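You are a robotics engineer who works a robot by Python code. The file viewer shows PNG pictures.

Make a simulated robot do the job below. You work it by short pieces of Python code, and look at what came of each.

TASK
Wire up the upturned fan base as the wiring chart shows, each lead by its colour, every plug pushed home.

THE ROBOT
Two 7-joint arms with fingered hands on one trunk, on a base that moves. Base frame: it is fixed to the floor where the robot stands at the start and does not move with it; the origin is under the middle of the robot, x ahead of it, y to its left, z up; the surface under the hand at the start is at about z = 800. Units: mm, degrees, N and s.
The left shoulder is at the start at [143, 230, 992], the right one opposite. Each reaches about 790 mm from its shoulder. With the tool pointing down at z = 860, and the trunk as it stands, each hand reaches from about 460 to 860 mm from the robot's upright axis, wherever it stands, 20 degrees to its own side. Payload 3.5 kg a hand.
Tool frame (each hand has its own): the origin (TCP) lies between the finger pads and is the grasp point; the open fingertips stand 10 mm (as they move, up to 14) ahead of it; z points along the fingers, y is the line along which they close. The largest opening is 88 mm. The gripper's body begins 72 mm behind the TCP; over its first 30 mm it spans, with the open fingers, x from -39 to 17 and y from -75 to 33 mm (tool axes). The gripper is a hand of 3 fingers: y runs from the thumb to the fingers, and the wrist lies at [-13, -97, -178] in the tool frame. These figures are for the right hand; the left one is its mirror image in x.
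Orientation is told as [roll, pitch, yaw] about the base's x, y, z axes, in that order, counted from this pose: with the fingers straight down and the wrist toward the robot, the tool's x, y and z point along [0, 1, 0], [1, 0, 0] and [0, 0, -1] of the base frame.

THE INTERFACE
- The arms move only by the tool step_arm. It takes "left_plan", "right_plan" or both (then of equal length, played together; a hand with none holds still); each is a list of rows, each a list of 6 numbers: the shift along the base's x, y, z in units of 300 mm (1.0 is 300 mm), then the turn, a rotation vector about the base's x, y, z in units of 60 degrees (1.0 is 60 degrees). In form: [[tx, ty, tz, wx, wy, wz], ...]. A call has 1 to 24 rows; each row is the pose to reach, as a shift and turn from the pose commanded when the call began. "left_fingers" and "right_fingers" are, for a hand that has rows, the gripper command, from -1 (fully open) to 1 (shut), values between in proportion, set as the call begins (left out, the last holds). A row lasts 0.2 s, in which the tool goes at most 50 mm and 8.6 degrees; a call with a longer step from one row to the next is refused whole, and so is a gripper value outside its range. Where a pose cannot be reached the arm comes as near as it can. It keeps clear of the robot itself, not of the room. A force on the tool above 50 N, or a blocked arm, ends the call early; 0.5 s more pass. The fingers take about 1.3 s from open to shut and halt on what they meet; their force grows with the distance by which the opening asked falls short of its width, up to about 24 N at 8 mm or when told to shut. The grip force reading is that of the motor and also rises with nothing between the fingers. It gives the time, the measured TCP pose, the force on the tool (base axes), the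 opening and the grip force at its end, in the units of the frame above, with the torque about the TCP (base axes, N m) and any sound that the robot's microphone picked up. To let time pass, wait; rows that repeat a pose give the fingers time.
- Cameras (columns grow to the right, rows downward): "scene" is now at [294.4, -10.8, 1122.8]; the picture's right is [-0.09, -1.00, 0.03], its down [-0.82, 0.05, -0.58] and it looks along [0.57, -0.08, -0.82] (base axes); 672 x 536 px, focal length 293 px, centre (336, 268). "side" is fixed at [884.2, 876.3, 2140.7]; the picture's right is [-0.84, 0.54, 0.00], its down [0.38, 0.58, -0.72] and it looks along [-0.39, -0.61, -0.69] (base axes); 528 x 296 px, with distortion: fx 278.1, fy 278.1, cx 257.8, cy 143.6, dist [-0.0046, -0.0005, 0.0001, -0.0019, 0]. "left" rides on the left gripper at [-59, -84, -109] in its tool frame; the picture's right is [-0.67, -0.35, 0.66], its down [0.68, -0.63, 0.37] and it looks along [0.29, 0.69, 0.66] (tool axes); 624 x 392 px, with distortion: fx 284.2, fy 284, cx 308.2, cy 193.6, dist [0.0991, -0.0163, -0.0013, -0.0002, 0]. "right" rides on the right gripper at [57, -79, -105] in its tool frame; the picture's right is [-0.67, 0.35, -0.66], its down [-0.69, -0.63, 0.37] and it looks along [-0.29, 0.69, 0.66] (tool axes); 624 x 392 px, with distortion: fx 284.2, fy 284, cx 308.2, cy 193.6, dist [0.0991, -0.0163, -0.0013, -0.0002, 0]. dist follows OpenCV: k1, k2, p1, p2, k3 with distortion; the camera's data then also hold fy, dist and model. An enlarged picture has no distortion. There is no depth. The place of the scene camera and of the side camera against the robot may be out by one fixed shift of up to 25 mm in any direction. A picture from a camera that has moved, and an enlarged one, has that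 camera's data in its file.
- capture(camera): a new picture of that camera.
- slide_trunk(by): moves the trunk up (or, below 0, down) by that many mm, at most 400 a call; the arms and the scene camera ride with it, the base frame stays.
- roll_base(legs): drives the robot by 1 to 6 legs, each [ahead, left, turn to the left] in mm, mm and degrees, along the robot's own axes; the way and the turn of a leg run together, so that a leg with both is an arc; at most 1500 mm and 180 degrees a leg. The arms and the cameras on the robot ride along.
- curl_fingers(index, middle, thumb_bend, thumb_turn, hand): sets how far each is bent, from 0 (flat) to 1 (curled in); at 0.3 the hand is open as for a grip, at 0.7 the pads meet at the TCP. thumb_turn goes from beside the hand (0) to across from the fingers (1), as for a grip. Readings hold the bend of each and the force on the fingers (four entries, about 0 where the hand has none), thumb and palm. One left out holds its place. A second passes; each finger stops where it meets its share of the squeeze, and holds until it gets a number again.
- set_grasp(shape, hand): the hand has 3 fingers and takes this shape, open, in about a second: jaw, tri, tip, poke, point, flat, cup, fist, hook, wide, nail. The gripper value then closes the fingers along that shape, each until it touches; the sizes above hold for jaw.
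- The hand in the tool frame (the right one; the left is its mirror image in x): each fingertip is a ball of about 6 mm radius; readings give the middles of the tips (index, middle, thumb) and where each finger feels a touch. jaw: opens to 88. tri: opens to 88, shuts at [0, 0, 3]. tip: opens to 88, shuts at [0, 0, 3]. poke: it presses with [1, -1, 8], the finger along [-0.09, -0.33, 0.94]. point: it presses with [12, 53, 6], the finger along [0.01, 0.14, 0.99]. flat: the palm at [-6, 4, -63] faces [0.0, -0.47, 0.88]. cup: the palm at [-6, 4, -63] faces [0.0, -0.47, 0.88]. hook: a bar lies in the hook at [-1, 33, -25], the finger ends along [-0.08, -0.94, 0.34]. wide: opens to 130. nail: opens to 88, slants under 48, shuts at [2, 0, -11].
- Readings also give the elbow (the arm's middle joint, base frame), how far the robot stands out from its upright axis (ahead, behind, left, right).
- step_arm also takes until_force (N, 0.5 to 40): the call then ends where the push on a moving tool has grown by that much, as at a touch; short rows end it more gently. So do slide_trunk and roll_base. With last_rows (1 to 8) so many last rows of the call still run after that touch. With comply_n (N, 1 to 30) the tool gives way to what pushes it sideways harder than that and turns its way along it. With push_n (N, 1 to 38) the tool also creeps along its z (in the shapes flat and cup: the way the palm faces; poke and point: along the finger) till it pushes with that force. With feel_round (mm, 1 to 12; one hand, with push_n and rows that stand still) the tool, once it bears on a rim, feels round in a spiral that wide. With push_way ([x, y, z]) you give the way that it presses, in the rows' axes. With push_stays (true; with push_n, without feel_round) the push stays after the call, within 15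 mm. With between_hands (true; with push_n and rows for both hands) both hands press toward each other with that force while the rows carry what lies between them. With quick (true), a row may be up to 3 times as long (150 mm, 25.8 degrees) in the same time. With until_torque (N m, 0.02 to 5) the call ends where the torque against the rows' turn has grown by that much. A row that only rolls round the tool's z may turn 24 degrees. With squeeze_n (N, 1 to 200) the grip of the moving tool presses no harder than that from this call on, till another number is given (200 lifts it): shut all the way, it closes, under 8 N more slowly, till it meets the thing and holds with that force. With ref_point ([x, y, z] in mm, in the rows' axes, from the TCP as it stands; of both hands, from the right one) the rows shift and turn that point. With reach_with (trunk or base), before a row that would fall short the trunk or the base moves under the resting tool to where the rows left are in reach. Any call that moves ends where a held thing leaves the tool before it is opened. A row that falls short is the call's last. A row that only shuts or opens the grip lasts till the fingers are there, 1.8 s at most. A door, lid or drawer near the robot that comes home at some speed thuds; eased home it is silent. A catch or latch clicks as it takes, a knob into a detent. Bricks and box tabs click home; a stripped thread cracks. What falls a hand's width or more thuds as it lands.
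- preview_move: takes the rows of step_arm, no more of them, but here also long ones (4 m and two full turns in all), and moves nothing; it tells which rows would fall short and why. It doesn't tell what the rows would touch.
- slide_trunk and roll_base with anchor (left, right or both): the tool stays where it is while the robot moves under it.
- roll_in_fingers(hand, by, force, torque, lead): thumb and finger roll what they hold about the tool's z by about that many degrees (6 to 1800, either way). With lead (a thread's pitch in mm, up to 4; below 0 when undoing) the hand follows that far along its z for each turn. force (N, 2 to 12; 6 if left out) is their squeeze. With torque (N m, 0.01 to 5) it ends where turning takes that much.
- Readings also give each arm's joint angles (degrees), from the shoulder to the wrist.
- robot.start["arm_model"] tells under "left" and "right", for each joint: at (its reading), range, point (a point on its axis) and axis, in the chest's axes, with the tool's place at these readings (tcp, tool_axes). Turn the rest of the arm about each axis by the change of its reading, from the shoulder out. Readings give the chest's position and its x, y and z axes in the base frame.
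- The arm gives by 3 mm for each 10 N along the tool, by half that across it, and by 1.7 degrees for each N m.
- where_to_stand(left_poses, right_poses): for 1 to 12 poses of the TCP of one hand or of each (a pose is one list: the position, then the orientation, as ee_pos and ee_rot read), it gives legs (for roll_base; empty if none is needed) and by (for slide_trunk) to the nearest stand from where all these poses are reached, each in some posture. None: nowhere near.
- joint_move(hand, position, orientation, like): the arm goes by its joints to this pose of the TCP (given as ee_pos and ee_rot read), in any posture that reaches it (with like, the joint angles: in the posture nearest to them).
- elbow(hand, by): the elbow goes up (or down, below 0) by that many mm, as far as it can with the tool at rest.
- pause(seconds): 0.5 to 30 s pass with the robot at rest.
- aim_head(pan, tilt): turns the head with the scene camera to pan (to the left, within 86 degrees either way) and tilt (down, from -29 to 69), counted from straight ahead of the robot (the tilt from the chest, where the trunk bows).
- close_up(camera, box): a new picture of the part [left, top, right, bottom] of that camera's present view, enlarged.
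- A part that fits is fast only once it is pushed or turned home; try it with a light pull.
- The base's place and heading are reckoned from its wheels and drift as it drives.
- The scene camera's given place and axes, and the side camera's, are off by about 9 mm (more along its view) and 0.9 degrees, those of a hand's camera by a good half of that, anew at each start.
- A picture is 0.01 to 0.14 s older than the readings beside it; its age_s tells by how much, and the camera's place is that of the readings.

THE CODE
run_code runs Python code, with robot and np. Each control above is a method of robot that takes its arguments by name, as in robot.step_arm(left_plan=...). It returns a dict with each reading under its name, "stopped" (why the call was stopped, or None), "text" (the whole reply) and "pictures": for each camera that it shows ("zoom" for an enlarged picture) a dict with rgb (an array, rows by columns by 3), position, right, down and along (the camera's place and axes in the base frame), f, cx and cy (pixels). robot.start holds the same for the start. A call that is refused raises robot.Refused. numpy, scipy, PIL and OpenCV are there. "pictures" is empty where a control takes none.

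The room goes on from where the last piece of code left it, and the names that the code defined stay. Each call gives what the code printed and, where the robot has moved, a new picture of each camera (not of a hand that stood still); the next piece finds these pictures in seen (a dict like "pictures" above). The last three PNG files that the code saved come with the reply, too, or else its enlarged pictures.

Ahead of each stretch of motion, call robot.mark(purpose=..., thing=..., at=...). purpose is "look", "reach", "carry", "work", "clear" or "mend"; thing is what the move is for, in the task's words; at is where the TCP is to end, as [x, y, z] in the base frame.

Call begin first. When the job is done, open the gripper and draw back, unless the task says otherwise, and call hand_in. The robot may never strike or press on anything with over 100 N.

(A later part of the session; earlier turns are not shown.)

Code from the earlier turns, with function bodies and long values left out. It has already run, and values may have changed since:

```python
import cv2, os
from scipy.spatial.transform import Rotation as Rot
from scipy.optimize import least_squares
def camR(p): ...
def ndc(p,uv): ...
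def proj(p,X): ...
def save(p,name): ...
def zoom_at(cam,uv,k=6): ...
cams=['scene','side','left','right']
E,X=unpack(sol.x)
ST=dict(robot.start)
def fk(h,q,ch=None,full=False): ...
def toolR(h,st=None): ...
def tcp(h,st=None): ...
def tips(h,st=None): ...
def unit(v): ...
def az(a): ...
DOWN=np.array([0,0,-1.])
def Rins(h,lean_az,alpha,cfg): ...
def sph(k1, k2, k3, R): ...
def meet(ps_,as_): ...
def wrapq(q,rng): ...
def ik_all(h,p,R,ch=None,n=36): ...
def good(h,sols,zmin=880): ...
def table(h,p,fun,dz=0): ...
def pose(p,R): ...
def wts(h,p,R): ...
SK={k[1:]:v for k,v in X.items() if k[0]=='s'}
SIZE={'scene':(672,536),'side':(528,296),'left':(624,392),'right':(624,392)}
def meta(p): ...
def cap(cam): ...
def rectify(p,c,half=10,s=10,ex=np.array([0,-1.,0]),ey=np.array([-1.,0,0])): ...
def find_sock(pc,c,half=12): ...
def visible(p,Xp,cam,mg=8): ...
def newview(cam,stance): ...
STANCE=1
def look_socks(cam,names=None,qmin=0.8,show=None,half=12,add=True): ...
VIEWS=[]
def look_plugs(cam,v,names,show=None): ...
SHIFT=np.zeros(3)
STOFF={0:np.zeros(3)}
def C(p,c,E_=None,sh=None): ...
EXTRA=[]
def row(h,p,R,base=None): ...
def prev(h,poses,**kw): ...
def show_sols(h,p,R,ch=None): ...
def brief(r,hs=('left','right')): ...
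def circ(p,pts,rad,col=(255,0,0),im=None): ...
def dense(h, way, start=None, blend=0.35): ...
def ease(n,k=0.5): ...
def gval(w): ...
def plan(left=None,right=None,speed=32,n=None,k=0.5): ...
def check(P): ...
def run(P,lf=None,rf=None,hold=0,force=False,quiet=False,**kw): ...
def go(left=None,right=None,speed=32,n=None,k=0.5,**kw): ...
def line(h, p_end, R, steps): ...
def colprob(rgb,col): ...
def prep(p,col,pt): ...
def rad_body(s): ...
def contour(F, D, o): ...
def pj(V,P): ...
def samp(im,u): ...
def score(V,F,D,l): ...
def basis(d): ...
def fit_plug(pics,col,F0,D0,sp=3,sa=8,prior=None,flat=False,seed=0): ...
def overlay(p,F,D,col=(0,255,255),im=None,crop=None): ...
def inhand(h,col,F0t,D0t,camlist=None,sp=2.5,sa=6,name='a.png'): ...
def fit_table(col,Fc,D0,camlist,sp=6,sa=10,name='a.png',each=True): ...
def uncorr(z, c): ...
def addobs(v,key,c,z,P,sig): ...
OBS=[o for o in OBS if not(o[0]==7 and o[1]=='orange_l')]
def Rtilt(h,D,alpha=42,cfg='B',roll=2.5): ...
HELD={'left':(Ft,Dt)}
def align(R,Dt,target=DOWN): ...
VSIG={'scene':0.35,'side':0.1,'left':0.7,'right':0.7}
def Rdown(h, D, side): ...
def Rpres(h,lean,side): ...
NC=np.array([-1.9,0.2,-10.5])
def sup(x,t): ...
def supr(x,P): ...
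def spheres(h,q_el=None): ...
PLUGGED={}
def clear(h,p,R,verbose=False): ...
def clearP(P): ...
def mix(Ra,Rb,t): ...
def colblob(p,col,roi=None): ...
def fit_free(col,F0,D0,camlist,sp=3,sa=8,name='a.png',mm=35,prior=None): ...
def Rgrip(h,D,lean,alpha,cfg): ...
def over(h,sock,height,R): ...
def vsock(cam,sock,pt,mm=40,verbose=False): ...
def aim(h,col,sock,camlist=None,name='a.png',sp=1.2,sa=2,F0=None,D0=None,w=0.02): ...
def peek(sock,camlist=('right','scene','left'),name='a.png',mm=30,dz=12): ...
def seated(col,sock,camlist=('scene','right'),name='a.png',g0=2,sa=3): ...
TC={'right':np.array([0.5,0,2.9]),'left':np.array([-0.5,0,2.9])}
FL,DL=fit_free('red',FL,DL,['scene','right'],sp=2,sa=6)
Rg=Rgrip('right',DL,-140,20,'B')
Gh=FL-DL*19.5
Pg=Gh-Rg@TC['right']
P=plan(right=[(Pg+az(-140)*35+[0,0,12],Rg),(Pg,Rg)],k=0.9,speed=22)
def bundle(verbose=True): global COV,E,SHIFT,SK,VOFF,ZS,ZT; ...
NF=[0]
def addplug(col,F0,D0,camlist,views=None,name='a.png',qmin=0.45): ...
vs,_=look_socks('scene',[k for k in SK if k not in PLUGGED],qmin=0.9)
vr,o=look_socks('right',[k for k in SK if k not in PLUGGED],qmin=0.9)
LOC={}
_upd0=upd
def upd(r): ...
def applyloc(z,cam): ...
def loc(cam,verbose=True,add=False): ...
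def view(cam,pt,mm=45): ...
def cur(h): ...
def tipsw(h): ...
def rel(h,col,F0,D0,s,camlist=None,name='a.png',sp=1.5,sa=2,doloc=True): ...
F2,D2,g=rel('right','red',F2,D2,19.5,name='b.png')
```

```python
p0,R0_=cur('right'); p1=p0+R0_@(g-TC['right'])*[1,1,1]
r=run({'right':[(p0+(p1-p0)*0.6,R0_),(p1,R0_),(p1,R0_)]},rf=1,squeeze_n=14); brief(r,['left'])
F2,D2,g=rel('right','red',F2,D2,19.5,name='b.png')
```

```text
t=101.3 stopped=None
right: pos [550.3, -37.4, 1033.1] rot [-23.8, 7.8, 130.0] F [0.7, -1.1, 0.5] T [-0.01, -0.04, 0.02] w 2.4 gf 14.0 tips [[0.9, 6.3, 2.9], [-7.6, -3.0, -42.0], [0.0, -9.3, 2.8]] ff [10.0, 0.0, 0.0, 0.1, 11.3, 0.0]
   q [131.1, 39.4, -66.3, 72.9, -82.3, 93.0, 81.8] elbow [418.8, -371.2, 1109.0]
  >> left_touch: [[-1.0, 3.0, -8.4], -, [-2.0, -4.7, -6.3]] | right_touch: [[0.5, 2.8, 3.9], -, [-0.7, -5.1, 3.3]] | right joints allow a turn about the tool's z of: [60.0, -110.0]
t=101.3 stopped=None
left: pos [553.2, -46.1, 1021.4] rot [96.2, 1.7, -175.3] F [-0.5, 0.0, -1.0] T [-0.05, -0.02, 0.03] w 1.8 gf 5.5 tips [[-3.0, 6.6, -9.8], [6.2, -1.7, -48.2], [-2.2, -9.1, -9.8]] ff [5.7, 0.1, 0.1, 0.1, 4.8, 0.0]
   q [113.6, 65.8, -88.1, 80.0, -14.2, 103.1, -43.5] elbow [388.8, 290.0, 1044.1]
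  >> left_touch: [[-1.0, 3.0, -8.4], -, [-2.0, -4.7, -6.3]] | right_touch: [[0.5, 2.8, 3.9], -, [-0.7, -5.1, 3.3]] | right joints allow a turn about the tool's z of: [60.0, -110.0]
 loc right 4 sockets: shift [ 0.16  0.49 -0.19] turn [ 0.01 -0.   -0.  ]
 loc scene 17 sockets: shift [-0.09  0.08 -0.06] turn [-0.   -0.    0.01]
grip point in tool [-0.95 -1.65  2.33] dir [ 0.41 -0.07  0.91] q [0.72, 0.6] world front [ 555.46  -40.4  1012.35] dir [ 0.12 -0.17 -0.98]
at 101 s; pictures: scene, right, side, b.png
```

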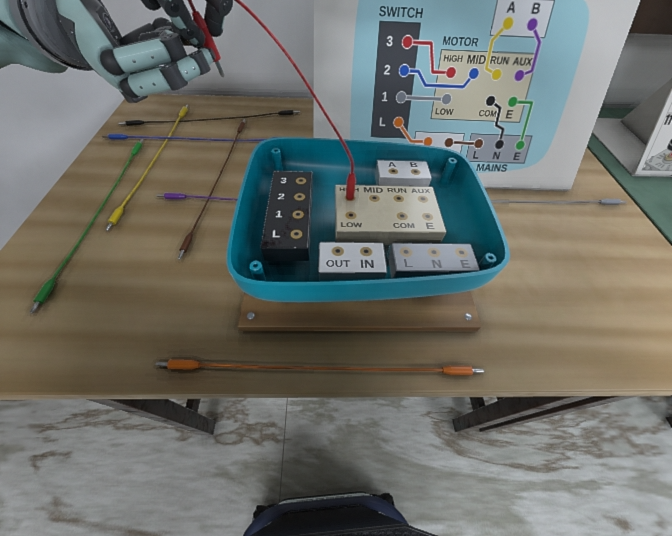

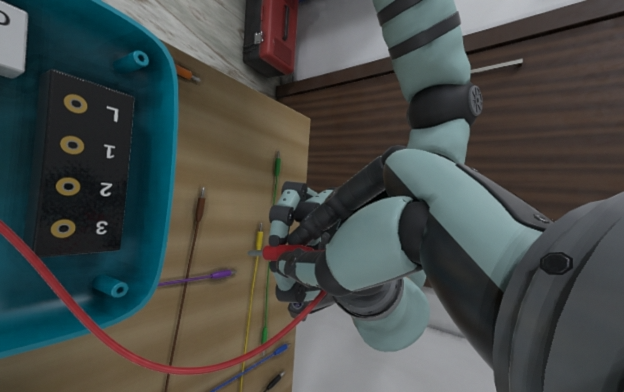

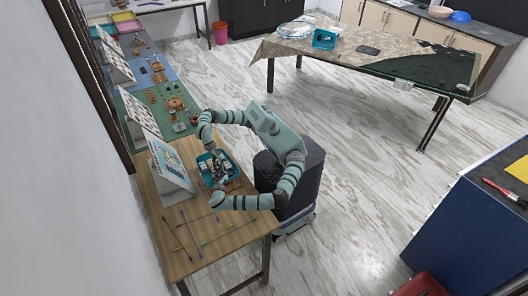

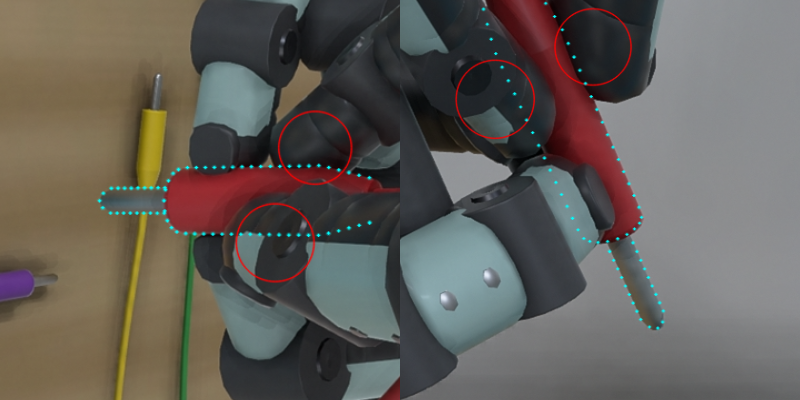

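```python
p,R=cur('right'); HELD['right']=(R.T@(F2-p),R.T@D2); HELD.pop('left',None)
pL,RL=cur('left')
robot.mark(purpose='clear',thing='red lead',at=[560,60,1000])
r=run({'left':[(pL+[0,0,-0.5],RL),(pL+[0,2,-2],RL),(pL+[0,8,-4],RL)]},lf=gval(20),quiet=True)
Ri=align(Rins('right',-140,24,'B'),HELD['right'][1]); Ph=over('right','3',12,Ri)
robot.mark(purpose='carry',thing='red lead to switch 3',at=[float(v) for v in over('right','3',-14,Ri)])
Rdp=Rdown('left',az(87.6),1)
P=plan(left=[(pL+[0,50,-8],RL),(pL+[15,130,0],RL)],right=[(p+[0,-15,0],mix(R,Ri,0.3)),(Ph+[0,0,45],Ri),(Ph,Ri)],speed=16,k=0.8); print(check(P),clearP(P))
r=run(P)
def aim(h,col,sock,camlist=None,name='a.png',sp=1.2,sa=2,w=0.02,add=False):
    camlist=camlist or [h,'scene']
    for c in camlist:
        if c!='side': loc(c,add=add)
    p,R=cur(h); Ft,Dt=HELD[h]; F0=p+R@Ft; D0=R@Dt
    zs_=[z for z in(view(c,F0+D0*2,32) for c in camlist) if z is not None]
    F,D,q=fit_plug(zs_,col,F0,D0,sp,sa,prior=lambda F,D:w*((np.degrees(np.linalg.norm(D-D0,axis=1))/sa)**2*0.5))
    def rawcrop(z):
        c=proj(z,F+D*12)[0]; hh=16*z['f']/((F-z['position'])@z['along']); M=np.float32([[150/hh,0,150-c[0]*150/hh],[0,150/hh,150-c[1]*150/hh]])
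        im=cv2.warpAffine(z['rgb'],M,(300,300),flags=cv2.INTER_CUBIC)
        for P_,cl_ in((F+14*D,(0,255,255)),(SK[sock],(0,255,0))):
            u=M@np.r_[proj(z,P_)[0],1]; cv2.circle(im,(int(u[0]),int(u[1])),2,cl_,-1)
        return im
    save(np.hstack([cv2.resize(overlay(z,F,D,crop=30),(300,300),interpolation=cv2.INTER_AREA) for z in zs_]+[rawcrop(z) for z in zs_]),name)
    HELD[h]=(R.T@(F-p),R.T@D); T=F+14*D
    print('tip - socket',T-SK[sock],'dir',D,'tilt %.1f'%np.degrees(np.arccos(-D[2])),'q',q,'in hand',*HELD[h]); return T,D
T,D=aim('right','red','3',sp=1.5,sa=5)
```

```text
every row is in reach {'left': (103.0, 'rim', 'thumb'), 'right': (44.8, 'plugs', 'thumb')}
t=106.0 stopped=None
left: pos [568.9, 84.2, 1020.8] rot [96.2, 1.7, -175.3] F [-0.1, 1.0, -1.0] T [0.02, -0.02, 0.02] w 19.9 gf 0.0 tips [[-2.6, 16.4, -10.2], [6.5, -2.9, -39.9], [-2.2, -16.6, -11.1]] ff [0.0, 0.1, 0.0, 0.0, 0.0, 0.0]
   q [107.6, 72.7, -84.3, 66.2, -34.5, 134.4, -57.0] elbow [363.4, 323.6, 1030.1]
right: pos [543.8, -102.9, 948.0] rot [-24.3, -4.1, 129.6] F [0.0, -0.1, 0.3] T [0.0, 0.01, 0.03] w 3.1 gf 6.5 tips [[0.7, 7.2, 2.4], [-6.8, -2.1, -49.6], [-0.1, -8.8, 3.0]] ff [5.6, 0.0, 0.0, 0.0, 5.9, 0.1]
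   q [110.8, 53.2, -59.6, 91.8, -76.1, 80.8, 83.6] elbow [419.4, -463.8, 1029.6]
  >> right_touch: [[-0.9, 3.7, 3.9], -, [-0.7, -4.4, 2.2]] | left joints allow a turn about the tool's z of: [150.0, -190.0] | right joints allow a turn about the tool's z of: [50.0, -360.0]
 loc right 7 sockets: shift [-0.55 -0.13  0.42] turn [-0.02  0.03 -0.  ]
 loc scene 17 sockets: shift [-0.13  0.12  0.04] turn [-0.    0.01  0.01]
tip - socket [ 0.14  0.84 12.76] dir [-0.02  0.01 -1.  ] tilt 1.1 q [0.65, 0.69] in hand [ 4.9  -1.2  21.14] [ 0.42 -0.05  0.91]
at 106 s; pictures: scene, right, left, side, a.png
```

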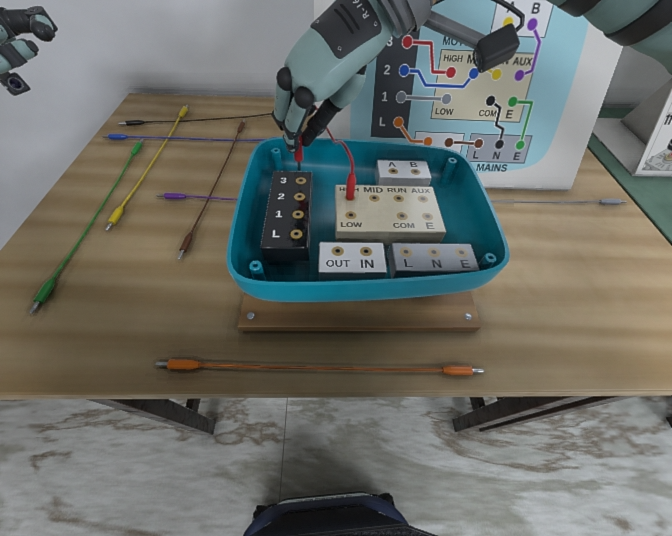

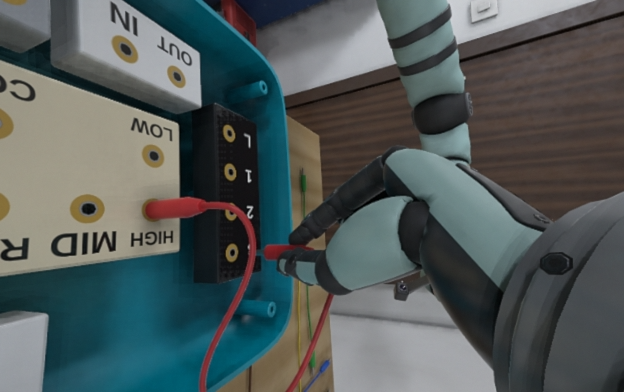

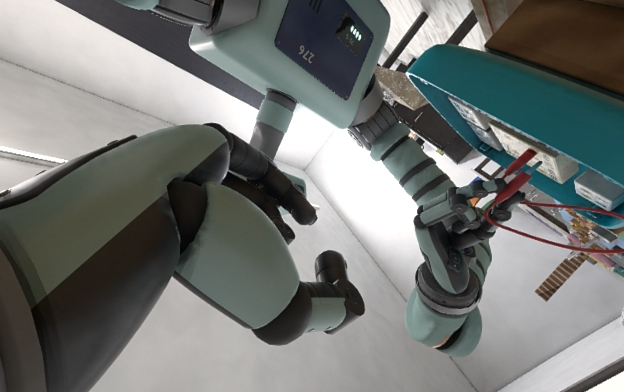

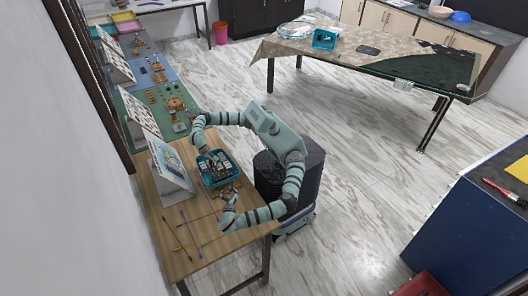

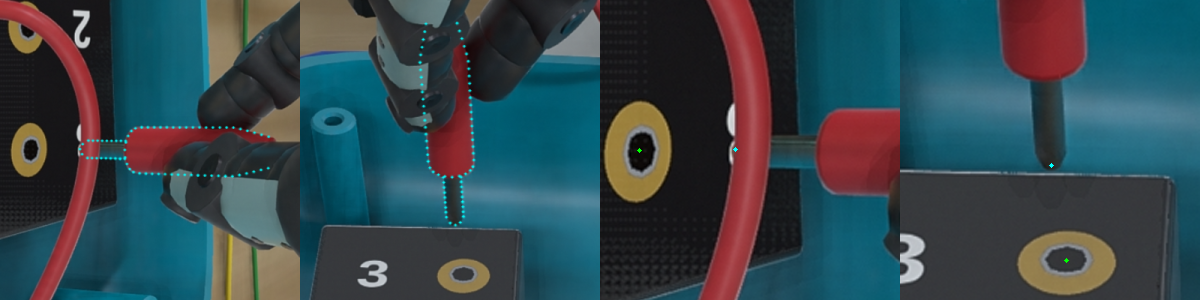

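```python
robot.mark(purpose='work',thing='red lead into switch 3',at=[float(v) for v in cur('right')[0]-[0,0,26]])
def enter(h,sock,T,fmax=5,depth=12):
    p0,R0_=cur(h); e=SK[sock]-T; hgt=-e[2]
    ss=[s for s in(hgt*0.35,hgt*0.7) if hgt>6]+list(np.arange(max(hgt-1,1),hgt+depth+4,1.6))
    r=run({h:[(p0+[e[0],e[1],-s],R0_) for s in ss]},until_force=fmax); print('moved',tcp(h)-p0,'tip was',hgt,'over'); return r
r=enter('right','3',T)
loc('right'); loc('scene'); F,D=seated('red','3',g0=6,sa=4)
p,R=cur('right'); print('grip point in tool',R.T@(F-D*17-p))
```

```text
t=109.0 stopped=stopped in row 12 (right hand): the force on the tool changed by as much as was asked; the commanded pose now lies on the row's line, as far along as the tool got
right: pos [541.5, -104.6, 925.6] rot [-24.2, -4.0, 129.6] F [-4.4, -3.0, 0.5] T [-0.03, 0.01, 0.02] w 2.0 gf 13.5 tips [[1.7, 3.4, 1.8], [-6.8, -2.1, -49.6], [2.0, -3.7, 1.2]] ff [11.3, 0.1, 0.0, 0.1, 10.8, 0.0]
   q [108.2, 53.4, -60.1, 93.8, -76.8, 78.4, 84.0] elbow [423.0, -467.6, 1020.4]
  >> right_touch: [[-0.5, 1.8, 5.0], -, [-0.3, -2.7, 5.2]] | right joints allow a turn about the tool's z of: [50.0, -360.0] | stopped in row 12 (right hand): the force on the tool changed by as much as was asked; the commanded pose now lies on the row's line, as far along as the tool got
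moved [ -1.71  -1.54 -22.75] tip was 12.764083699157595 over
 loc right 8 sockets: shift [1.02 0.18 0.15] turn [-0.03  0.01 -0.06]
 loc scene 16 sockets: shift [-0.1   0.15  0.1 ] turn [-0.02  0.01  0.02]
3 front - socket [0.56 0.49 5.46] dir [-0.04 -0.03 -1.  ] tilt 3.2 [0.43, 0.37]
grip point in tool [-4.69  0.55  5.43]
at 109 s; pictures: scene, right, side, a.png
```

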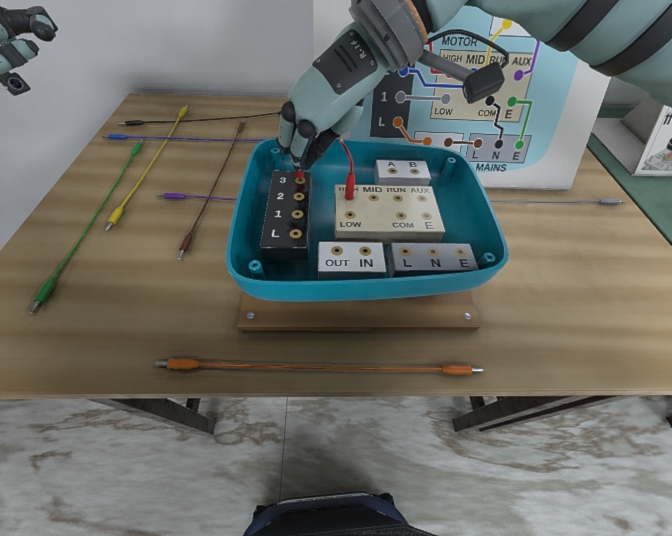

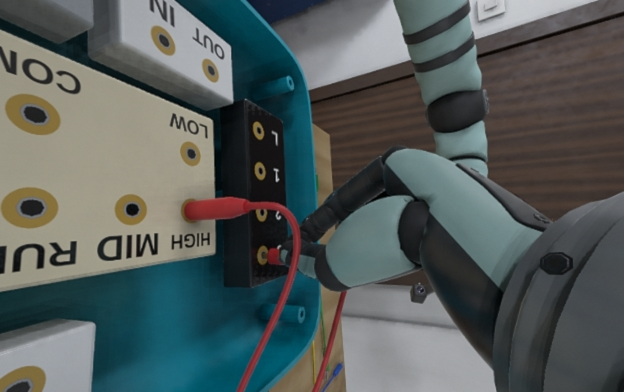

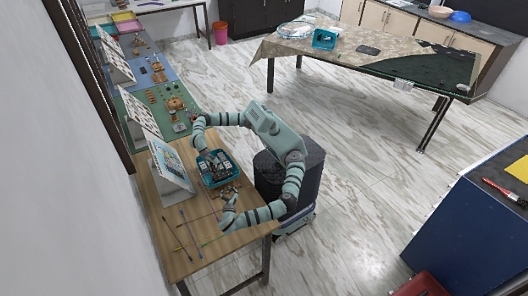

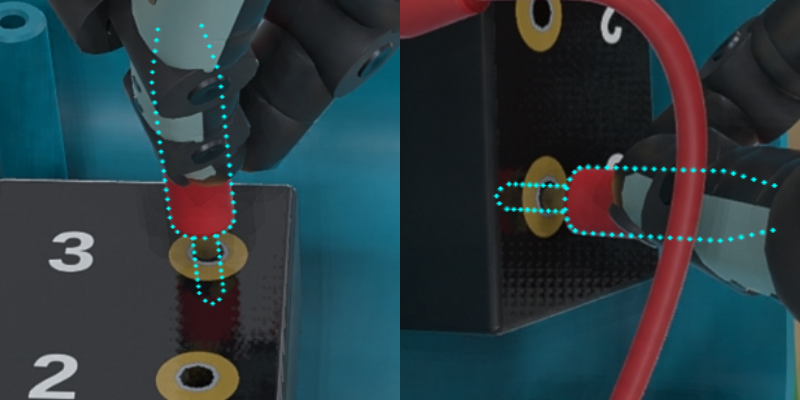

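```python
TC['right']=np.array([1.0,-0.4,2.9])
def recentre(h,sock,gap,s=17.5,w=15,R=None):
    p0,R0_=cur(h); R=R0_ if R is None else R; Pg=SK[sock]+[0,0,gap+s]-R@TC[h]
    return run({h:[(p0+(Pg-p0)*t,mix(R0_,R,t)) for t in(0,0.5,1,1)]},**{h[0]+'f':gval(w)},quiet=True)
def home(h,sock,push=15,sq=20,n=5):
    r=run({h:[cur(h)]},**{h[0]+'f':1},squeeze_n=sq)
    p0,R0_=cur(h); r=run({h:[(p0,R0_)]*n},push_n=push,push_way=[0,0,-1]); print('moved',tcp(h)-p0); return r
r=recentre('right','3',5.2)
F2,D2,g=rel('right','red',SK['3']+[0,0,5.2],DOWN,17.5,name='b.png')
```

```text
loc right 6 sockets: shift [ 0.63 -1.03  0.23] turn [-0.05  0.02 -0.02]
 loc scene 15 sockets: shift [-0.01  0.12 -0.07] turn [-0.01 -0.    0.01]
grip point in tool [0.71 0.97 1.93] dir [ 0.43 -0.07  0.9 ] q [0.68, 0.7] world front [ 545.92 -100.58  905.84] dir [-0.02 -0.02 -1.  ]
at 112 s; pictures: scene, right, side, b.png
```

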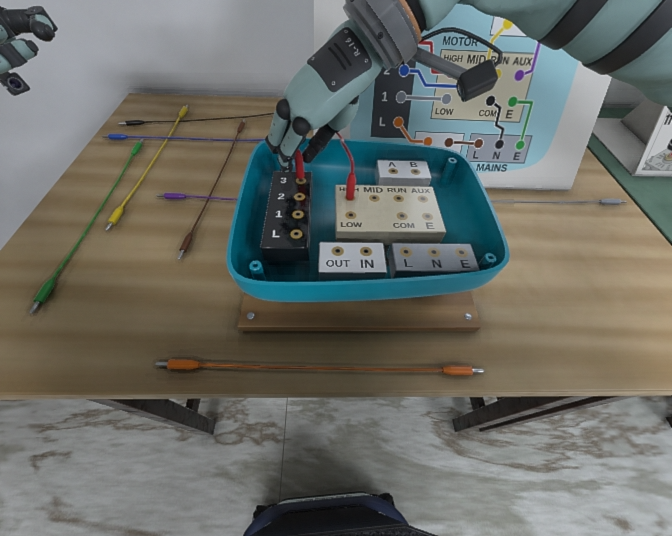

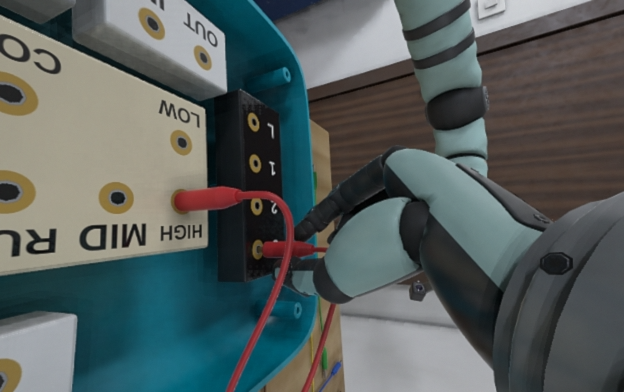

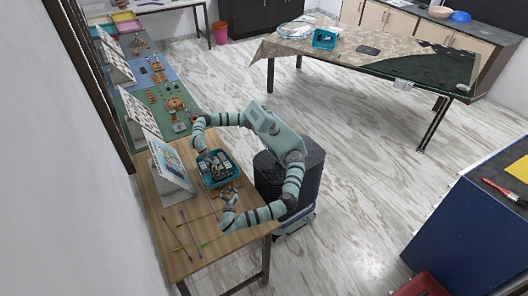

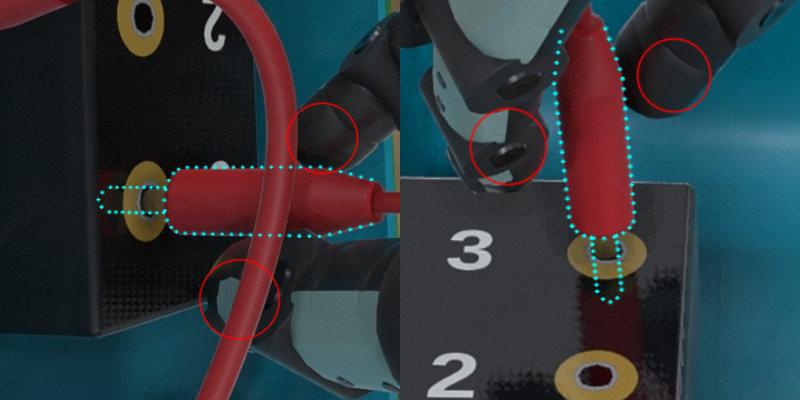

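```python
r=home('right','3'); peek('3',('right','scene'))
```

```text
t=112.5 stopped=None
right: pos [546.4, -99.9, 925.2] rot [-24.3, -4.1, 129.6] F [-1.1, 0.7, 0.4] T [0.02, -0.04, -0.02] w 0.0 gf 14.3 tips [[0.8, 5.8, 3.7], [-6.9, -3.1, -42.3], [-1.4, -8.9, 3.2]] ff [17.5, 0.0, 0.0, 0.0, 16.4, 0.0]
   q [108.5, 52.5, -60.3, 92.6, -76.9, 78.4, 83.6] elbow [420.0, -462.9, 1018.6]
  >> left_mean force: [-0.05, 0.26, -0.07] | right_mean force: [-0.06, -0.3, 0.33] | right_touch: [[2.0, 3.2, 3.9], -, [0.6, -6.1, 3.1]] | right joints allow a turn about the tool's z of: [50.0, -360.0]
t=114.0 stopped=None
right: pos [546.8, -97.6, 915.7] rot [-24.4, -4.1, 129.7] F [4.1, 7.7, 4.8] T [0.01, 0.04, 0.02] w 0.0 gf 19.8 tips [[2.3, -2.3, 2.3], [-7.0, -2.0, -48.7], [-6.1, 1.9, -1.0]] ff [18.9, 0.0, 0.1, 0.1, 3.1, 0.1]
   q [107.4, 52.3, -60.5, 93.1, -77.3, 77.2, 83.6] elbow [421.7, -461.2, 1012.9]
  >> left_mean force: [-0.24, 0.14, 0.23] | right_mean force: [1.29, 3.56, 5.81] | right_touch: [[1.5, 0.5, -2.8], -, [0.3, -4.3, -16.9]] | right joints allow a turn about the tool's z of: [50.0, -360.0] | heard: snap
moved [ 0.4  2.3 -9.5]
at 114 s; pictures: scene, right, side, a.png
```

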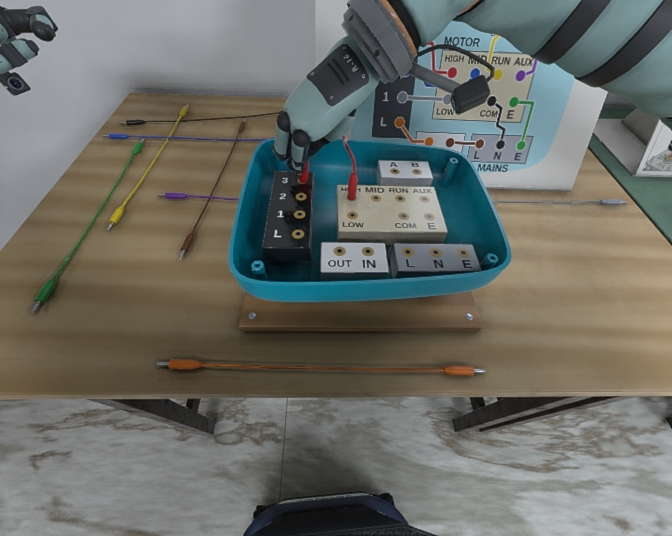

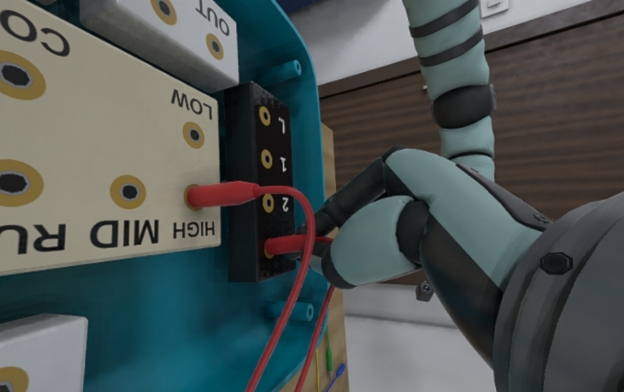

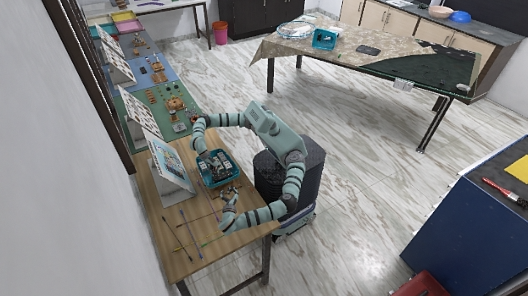

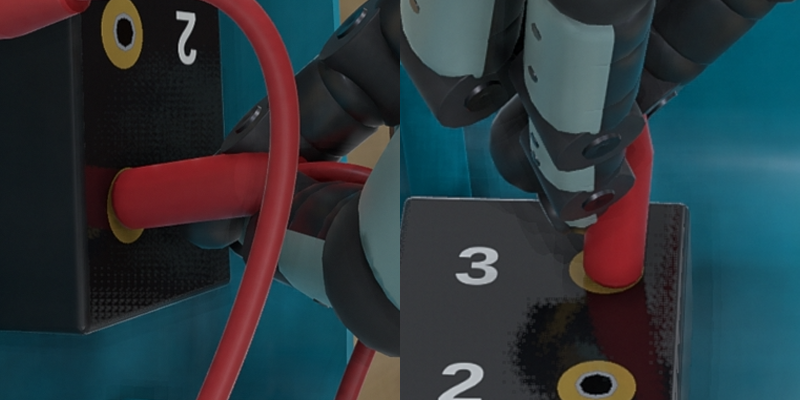

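```python
robot.mark(purpose='clear',thing='red lead',at=[510,-150,1010])
p0,R0_=cur('right')
r=run({'right':[(p0+[0,0,1],R0_),(p0+[0,-0.5,3],R0_),(p0+[0,-1,5],R0_)]},rf=gval(22))
r=go(right=[(p0+az(-140)*18+[0,0,35],R0_),([505,-150,1015],Rins('right',-125,24,'B'))],n=6)
PLUGGED['3']='red'; loc('right'); loc('scene'); F,D=seated('red','3',g0=0.5); F,D=seated('red','HIGH',g0=0.5,name='b.png')
```

```text
t=115.2 stopped=None
right: pos [545.0, -100.6, 919.7] rot [-24.3, -4.1, 129.6] F [-0.7, -0.5, -0.8] T [0.03, -0.01, 0.01] w 20.7 gf 0.1 tips [[-0.3, 17.0, 3.6], [-7.8, -3.4, -39.3], [0.2, -17.3, 3.0]] ff [0.0, 0.0, 0.0, 0.0, 0.0, 0.1]
   q [107.7, 52.6, -60.4, 93.3, -77.1, 77.8, 83.7] elbow [422.2, -463.7, 1012.9]
  >> right joints allow a turn about the tool's z of: [50.0, -360.0]
t=116.8 stopped=None
right: pos [504.6, -150.9, 1015.5] rot [-24.1, -0.1, 145.3] F [-0.8, -0.4, 0.2] T [0.0, -0.03, 0.02] w 20.4 gf 0.0 tips [[-0.3, 17.0, 3.6], [-7.8, -3.4, -39.3], [-0.4, -17.3, 3.2]] ff [0.1, 0.0, 0.0, 0.0, 0.0, 0.1]
   q [118.1, 58.4, -58.0, 90.2, -72.4, 101.5, 63.7] elbow [402.1, -478.0, 1071.0]
  >> right joints allow a turn about the tool's z of: [70.0, -270.0]
 loc right 12 sockets: shift [-0.25 -0.44 -0.04] turn [-0.03  0.03 -0.04]
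 loc scene 15 sockets: shift [-0.03  0.08 -0.02] turn [-0. -0.  0.]
3 front - socket [-0.05  0.22  1.22] dir [ 0.02 -0.01 -1.  ] tilt 1.1 [0.79, 0.71]
HIGH front - socket [0.13 0.09 0.46] dir [ 0. -0. -1.] tilt 0.3 [0.77, 0.72]
at 117 s; pictures: scene, right, side, a.png, b.png
```

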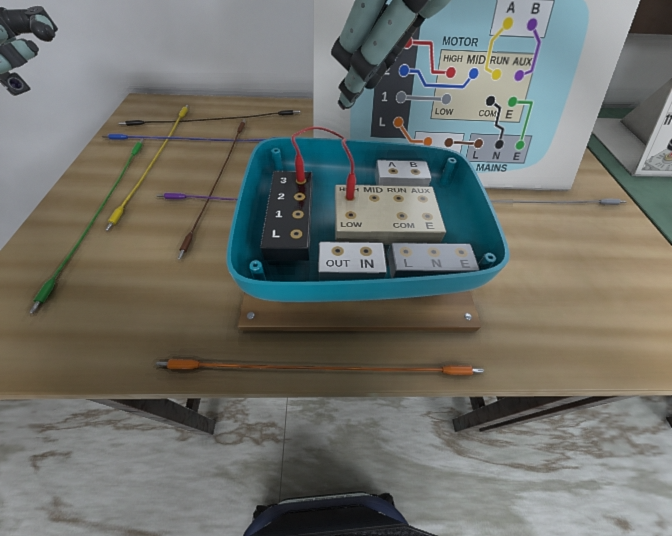

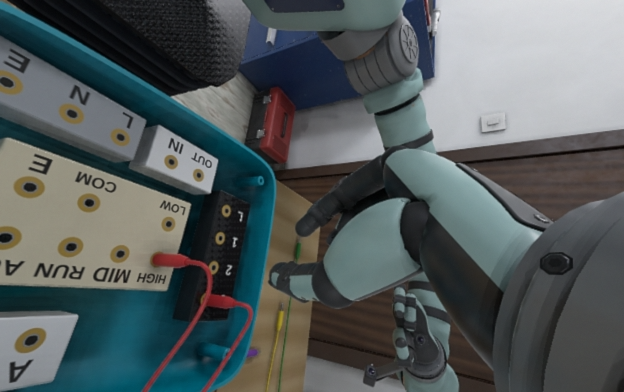

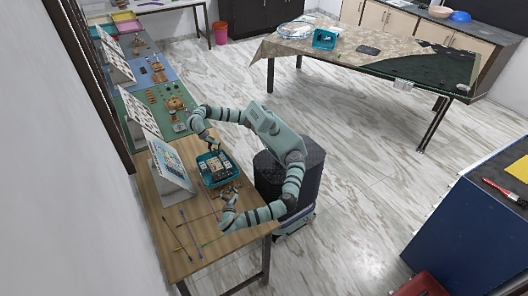

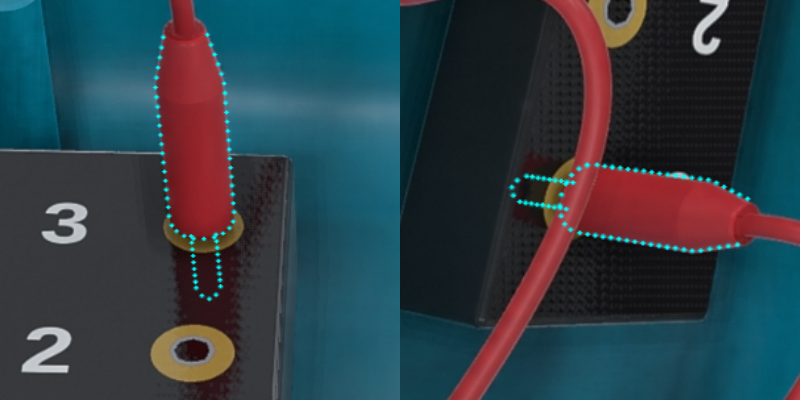

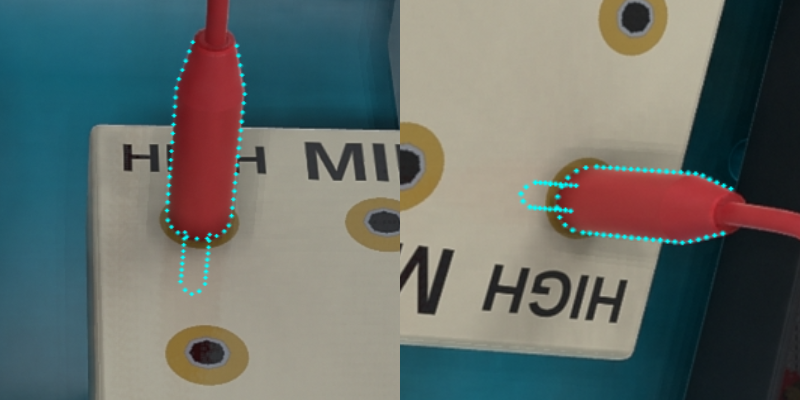

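```python
o1=fit_table('purple',X['purple_l']+az(87.6)*14.2,az(87.6),['scene'],sp=2,sa=3,name=None); F,D=o1['scene'][:2]
for side in(1,-1):
    Rd=Rdown('left',D,side); print('side',side,clear('left',F-D*5-[0,0,8],Rd)); show_sols('left',F-D*5-[0,0,8],Rd)
for lean in(30,60,75):
    print('present A',lean); show_sols('left',[560,-70,1010],Rins('left',lean,90,'A'))
print('hang'); show_sols('left',[560,30,1180],Rins('left',60,90,'A'))
print(ST['left_joint angles'])
```

```text
purple scene [637.49 106.01 804.49] az 85.8 [0.95]
side 1 (25.5, 'table', 'thumb')
[  63.   54.  -24.  107.   77. -105.   73.] 37 [349. 304. 865.]
[ 75.  66. -45. 107.  80. -89.  77.] 37 [351. 332. 935.]
[ 98.  74. -76. 107.  82. -72.  81.] 37 [ 353.  335. 1010.]
[137. -21. 127. 107. -39. -74. -50.] 2 [ 357.  -93. 1026.]
[-53. 141.  68. 107.  82. -54.  84.] 6 [ 356.  312. 1082.]
[ 127.   73. -112.  107.   82.  -54.   84.] 35 [ 356.  312. 1082.]
[149. -10. 146. 107. -51. -57. -65.] 1 [ 359.  -65. 1096.]
[ 147.   63. -140.  107.   81.  -36.   88.] 7 [ 358.  265. 1142.]
[  75.   66.  -45.  107. -152.   89. -155.] 12 [351. 332. 935.]
[  98.   74.  -76.  107. -138.   72. -139.] 26 [ 353.  335. 1010.]
[137. -21. 127. 107. 100.  74.  88.] 2 [ 357.  -93. 1026.]
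[ -53.  141.   68.  107. -126.   54. -125.] 6 [ 356.  312. 1082.]
[ 127.   73. -112.  107. -126.   54. -125.] 35 [ 356.  312. 1082.]
[149. -10. 146. 107.  99.  57.  85.] 1 [ 359.  -65. 1096.]
[ 147.   63. -140.  107. -117.   36. -110.] 7 [ 358.  265. 1142.]
side -1 (25.5, 'table', 'thumb')
present A 30
[  80.   29.   -8.   67.  163. -113.   68.] 1 [417. 175. 873.]
[ 102.   53.  -69.   67. -153.  -92.   29.] 11 [417. 246. 989.]
[ 115.   55.  -94.   67. -133.  -95.   19.] 31 [ 415.  239. 1036.]
[ 128.   52. -119.   67. -112. -101.   12.] 28 [ 414.  216. 1077.]
[ 137.   45. -140.   67.  -90. -112.    9.] 7 [ 412.  181. 1108.]
[ 84.  39. -26.  67. -69. 102. 171.] 1 [417. 212. 902.]
[ 91.  48. -46.  67. -48.  95. 164.] 8 [417. 237. 943.]
[102.  53. -69.  67. -28.  92. 154.] 18 [417. 246. 989.]
[115.  55. -94.  67. -10.  95. 142.] 30 [ 415.  239. 1036.]
[ 128.   52. -119.   67.    5.  101.  129.] 28 [ 414.  216. 1077.]
[ 137.   45. -140.   67.   17.  112.  116.] 7 [ 412.  181. 1108.]
present A 60
[ 67.  53. -22. 100. 143. -53.  54.] 21 [362. 296. 876.]
[  99.   73.  -73.  100. -159.  -39.    3.] 5 [ 357.  331. 1013.]
[ -54.  141.   72.  100. -126.  -47.  -18.] 6 [ 356.  311. 1082.]
[ 126.   73. -108.  100. -126.  -47.  -18.] 38 [ 356.  311. 1082.]
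[ 146.   65. -137.  100. -100.  -62.  -26.] 10 [ 357.  269. 1140.]
[  67.   53.  -22.  100.  -65.   53. -154.] 18 [362. 296. 876.]
[  78.   65.  -43.  100.  -35.   42. -170.] 2 [359. 325. 942.]
[ 99.  73. -73. 100.   1.  39. 163.] 9 [ 357.  331. 1013.]
[-54. 141.  72. 100.  30.  47. 138.] 6 [ 356.  311. 1082.]
[ 126.   73. -108.  100.   30.   47.  138.] 34 [ 356.  311. 1082.]
[ 146.   65. -137.  100.   47.   62.  120.] 10 [ 357.  269. 1140.]
present A 75
[ 62.  58. -21. 114. 112. -34.  74.] 30 [339. 321. 876.]
[ 75.  71. -42. 114. 139. -16.  47.] 25 [336. 349. 951.]
[ 102.   80.  -78.  114. -135.  -15.  -31.] 29 [ 334.  350. 1031.]
[-44. 137.  61. 114. -96. -32. -52.] 10 [ 333.  323. 1106.]
[ 136.   77. -119.  114.  -96.  -32.  -52.] 28 [ 333.  323. 1106.]
[  62.   58.  -21.  114.  -85.   34. -124.] 30 [339. 321. 876.]
[  75.   71.  -42.  114.  -50.   16. -141.] 30 [336. 349. 951.]
[102.  80. -78. 114.  37.  15. 141.] 30 [ 334.  350. 1031.]
[-44. 137.  61. 114.  68.  32. 111.] 10 [ 333.  323. 1106.]
[ 136.   77. -119.  114.   68.   32.  111.] 28 [ 333.  323. 1106.]
hang
[  86.   36.   18.   85.  137. -108.  100.] 27 [421. 215. 919.]
[  91.   24.   32.   85.  134. -128.  112.] 30 [435. 156. 923.]
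[ 83.  49.   4.  85. 145. -90.  87.] 19 [399. 270. 936.]
[  99.   14.   47.   85.  140. -156.  131.] 8 [441.  99. 945.]
[ 84.  62. -12.  85. 157. -76.  73.] 7 [373. 314. 970.]
[ 114.   83.  -67.   85. -163.  -63.   39.] 1 [ 320.  349. 1073.]
[ -34.  132.   68.   85. -137.  -66.   24.] 15 [ 300.  337. 1129.]
[ 146.   83. -112.   85. -137.  -66.   24.] 24 [ 300.  337. 1129.]
[ -12.  140.   34.   85. -113.  -76.   14.] 7 [ 287.  305. 1180.]
[ 168.   74. -146.   85. -113.  -76.   14.] 1 [ 287.  305. 1180.]
[  86.   36.   18.   85. -111.  108. -149.] 23 [421. 215. 919.]
[  91.   24.   32.   85. -137.  128. -159.] 13 [435. 156. 923.]
[  83.   49.    4.   85.  -89.   90. -146.] 26 [399. 270. 936.]
[  84.   62.  -12.   85.  -66.   76. -149.] 23 [373. 314. 970.]
[  92.   74.  -33.   85.  -42.   66. -159.] 13 [ 346.  342. 1017.]
[-34. 132.  68.  85.   6.  66. 168.] 4 [ 300.  337. 1129.]
[ 146.   83. -112.   85.    6.   66.  168.] 4 [ 300.  337. 1129.]
[-12. 140.  34.  85.  24.  76. 152.] 7 [ 287.  305. 1180.]
[ 168.   74. -146.   85.   24.   76.  152.] 1 [ 287.  305. 1180.]
[107.6, 72.7, -84.3, 66.1, -34.5, 134.5, -57.0]
at 117 s; pictures: 708_zoom.png
```

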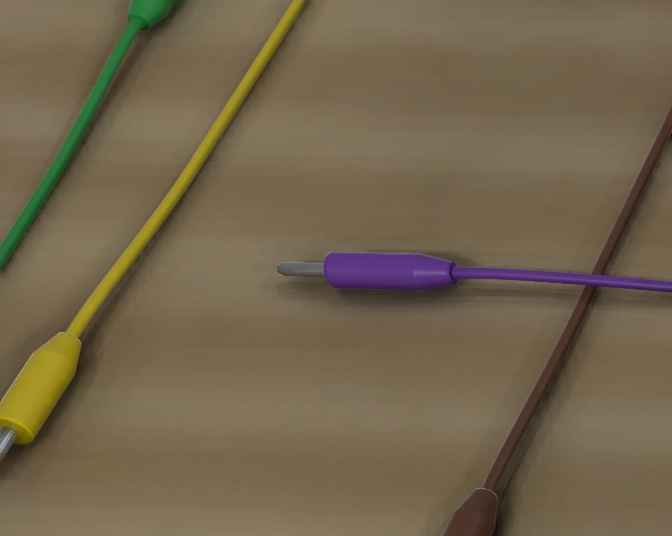

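```python
def jway(h,q1,n=4,q0=None):
    q0=np.array(q0 if q0 is not None else ST[h+'_joint angles']); return [fk(h,q0+(np.array(q1)-q0)*t) for t in np.arange(1,n+1)/n]
def Rshow(h,lean,side,tilt=25):
    # the held plug points down, and by `tilt` toward the hand's own side
    D=DOWN*np.cos(np.radians(tilt))+az(lean)*np.sin(np.radians(tilt)); return Rgrip(h,D,lean,90,'A' if side>0 else 'B')
Rd=Rdown('left',D,1); G=F-D*5
w=jway('left',[105,76,-80,107,-135,72,-137]); print([np.round(a[0]) for a in w])
for lean,tilt in((75,25),(90,25),(60,25),(75,0)):
    Rs=Rshow('left',lean,1,tilt)
    print(lean,tilt,prev('left',w[:3]+[(G+[0,0,60],Rd),(G-[0,0,8],Rd),([640,110,950],Rs),([640,70,1100],Rs),([570,45,1200],Rs),([560,-90,1030],Rs)]))
```

```text
[array([555.,  68., 917.]), array([564.,  87., 837.]), array([597., 110., 804.]), array([640., 107., 819.])]
75 25 every row is in reach
90 25 every row is in reach
60 25 every row is in reach
75 0 every row is in reach
at 117 s; pictures: scene, side
```

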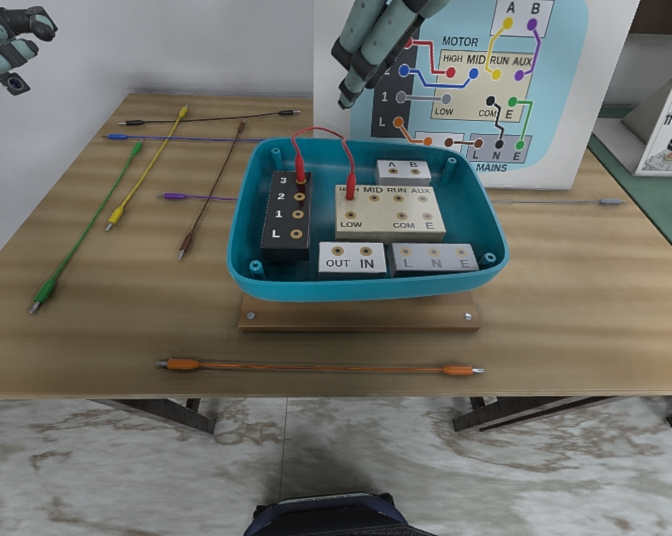

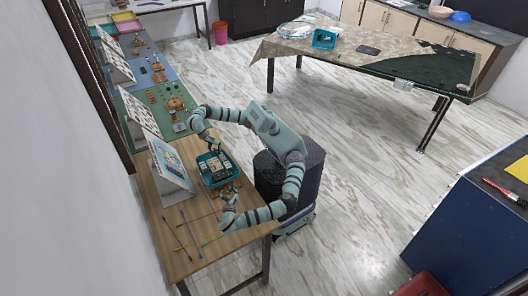

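```python
TC['right']=np.array([0.3,-0.4,2.9])
Rt=Rins('right',-140,12,'B'); Pg=SK['3']+[0,0,0.8+17.5]-Rt@TC['right']
robot.mark(purpose='reach',thing='red lead in switch 3, purple lead',at=[float(v) for v in Pg])
Ph=G-Rd@NC; Ph[2]=830
P=plan(left=[([580,105,990],w[0][1]),([605,108,945],w[1][1]),([628,104,895],w[2][1]),(Ph,Rd)],right=[(Pg+az(-140)*25+[0,0,45],Rt),(Pg,Rt)],speed=36,k=0.6); print(check(P),clearP(P),len(P['left']))
r=run(P,lf=gval(19),rf=gval(17))
F2,D2,g=rel('right','red',SK['3']+[0,0,1.0],DOWN,17.5,name='b.png')
o1=fit_table('purple',F,D,['left','scene'],sp=2,sa=3)
```

```text
left hand would fall short: row 23 (row 23: joint 7 at its end (1 is at the shoulder); short by 8.0 mm and 279.0 degrees; another posture of the arm reaches the last pose; with reach_with the robot looks for a place from which the rows are in reach) {'left': (59.0, 'table', 'thumb'), 'right': (33.5, 'plugs', 'thumb')} 31
PREVIEW: left hand would fall short: row 23 (row 23: joint 7 at its end (1 is at the shoulder); short by 8.0 mm and 279.0 degrees; another posture of the arm reaches the last pose; with reach_with the robot looks for a place from which the rows are in reach)
Traceback (most recent call last):
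  File "code82", line 7, in <module>
    r=run(P,lf=gval(19),rf=gval(17))
  File "code29", line 35, in run
    if not force: raise RuntimeError('not in reach')
                  ^^^^^^^^^^^^^^^^^^^^^^^^^^^^^^^^^^
RuntimeError: not in reach
at 117 s; pictures: scene, side
```

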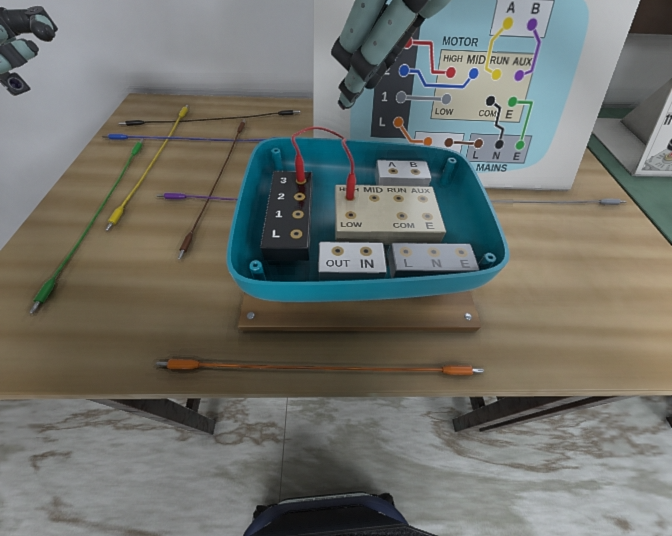

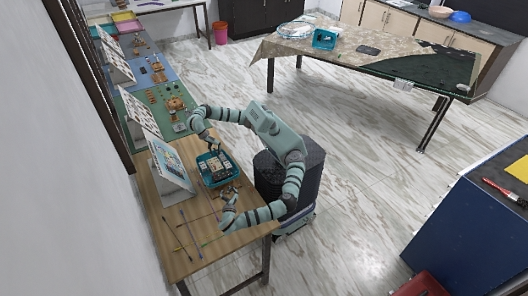

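```python
def rows(h,poses):
    out=[]; last=np.zeros(3)
    for p,R in poses:
        r_=row(h,p,R); v=np.array(r_[3:]); n=np.linalg.norm(v)
        if n>1e-6:
            v2=v-v/n*6
            if np.linalg.norm(v2-last)<np.linalg.norm(v-last): v=v2
        last=v; out.append(r_[:3]+[float(x) for x in v])
    return out
def prev(h,poses,**kw):
    r=robot.preview_move(**{h+'_plan':rows(h,poses)},**kw); return r['text'].split('\n'+h+' fingertips')[0]
def check(P):
    n=len(next(iter(P.values()))); idx=np.unique(np.linspace(0,n-1,min(n,24)).round().astype(int))
    t=robot.preview_move(**{h+'_plan':rows(h,[v[i] for i in idx]) for h,v in P.items()})['text']
    return ' | '.join(l for l in t.split('\n') if 'fingertips' not in l)
def brief(r,hs=('left','right'),full=False):
    s=f"t={r['time_s']}"
    for h in hs:
        t_=np.array(r[h+'_fingertips'])
        s+=f" {h[0].upper()}: pos {r[h+'_ee_pos']} F {r[h+'_force']} T {r[h+'_ft_torque']} w {r[h+'_grip_width']} gf {r[h+'_grip_force']} tips {t_[0].tolist()} {t_[2].tolist()} ff {[r[h+'_finger forces'][i] for i in(0,1,4,5)]} q {np.round(r[h+'_joint angles']).astype(int).tolist()}\n"
    ex=[l for l in r['text'].split('\n') if l and l.split(':')[0] not in robot.start and 'joints allow' not in l and not('mean force' in l and l.split('_')[0] not in hs)]
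    print(s.rstrip()+('\n  >> '+' | '.join(l[:110] for l in ex) if ex else ''))
def run(P,lf=None,rf=None,hold=0,force=False,quiet=False,minclear=3,**kw):
    P={h:list(v)+[v[-1]]*hold for h,v in P.items()}
    c=check(P)
    if 'every row is in reach' not in c:
        print('PREVIEW:',c)
        if not force: raise RuntimeError('not in reach')
    cl_=clearP(P)
    if min(v[0] for v in cl_.values())<minclear: print(cl_); raise RuntimeError('too close')
    n=len(next(iter(P.values()))); parts=int(np.ceil(n/24)); 
    for idx in np.array_split(np.arange(n),parts):
        a={h+'_plan':rows(h,[v[i] for i in idx]) for h,v in P.items()}
        if lf is not None: a['left_fingers']=lf
        if rf is not None: a['right_fingers']=rf
        r=upd(robot.step_arm(**a,**kw))
        if r['stopped']: break
    if not quiet or r['stopped'] or 'heard' in r['text']: brief(r,list(P))
    return r
P=plan(left=[([580,105,990],w[0][1]),([605,108,945],w[1][1]),([628,104,895],w[2][1]),(Ph,Rd)],right=[(Pg+az(-140)*25+[0,0,45],Rt),(Pg,Rt)],speed=36,k=0.3); print(len(P['left']))
r=run(P,lf=gval(19),rf=gval(17))
F2,D2,g=rel('right','red',SK['3']+[0,0,1.0],DOWN,17.5,name='b.png')
o1=fit_table('purple',F,D,['left','scene'],sp=2,sa=3)
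```

```text
27
t=124.1 L: pos [636.9, 102.8, 829.3] F [-0.6, -0.8, -0.2] T [-0.02, 0.0, 0.01] w 19.9 gf 0.0 tips [-2.6, 16.4, -10.2] [-2.2, -16.5, -11.0] ff [0.1, 0.0, 0.0, 0.0] q [110, 77, -83, 108, -132, 72, -139]
 R: pos [544.8, -99.6, 920.1] F [0.1, 0.3, 0.4] T [-0.02, 0.04, -0.01] w 17.4 gf 0.0 tips [-0.6, 14.2, 2.5] [-0.6, -15.4, 3.4] ff [0.1, 0.0, 0.1, 0.0] q [115, 47, -66, 83, -79, 92, 81]
 loc right 8 sockets: shift [0.51 0.57 0.12] turn [-0.01 -0.   -0.11]
 loc scene 15 sockets: shift [-0.02  0.1  -0.06] turn [-0.02 -0.    0.01]
grip point in tool [ 1.3  -1.35  1.05] dir [ 0.19 -0.01  0.98] q [0.56, 0.75] world front [ 545.99 -100.76  901.41] dir [ 0.02  0.   -1.  ]
purple left [638.77 106.75 804.49] az 85.4 [0.92]
purple scene [637.35 105.92 804.49] az 85.9 [0.93]
at 124 s; pictures: scene, right, left, side, b.png, a.png
```

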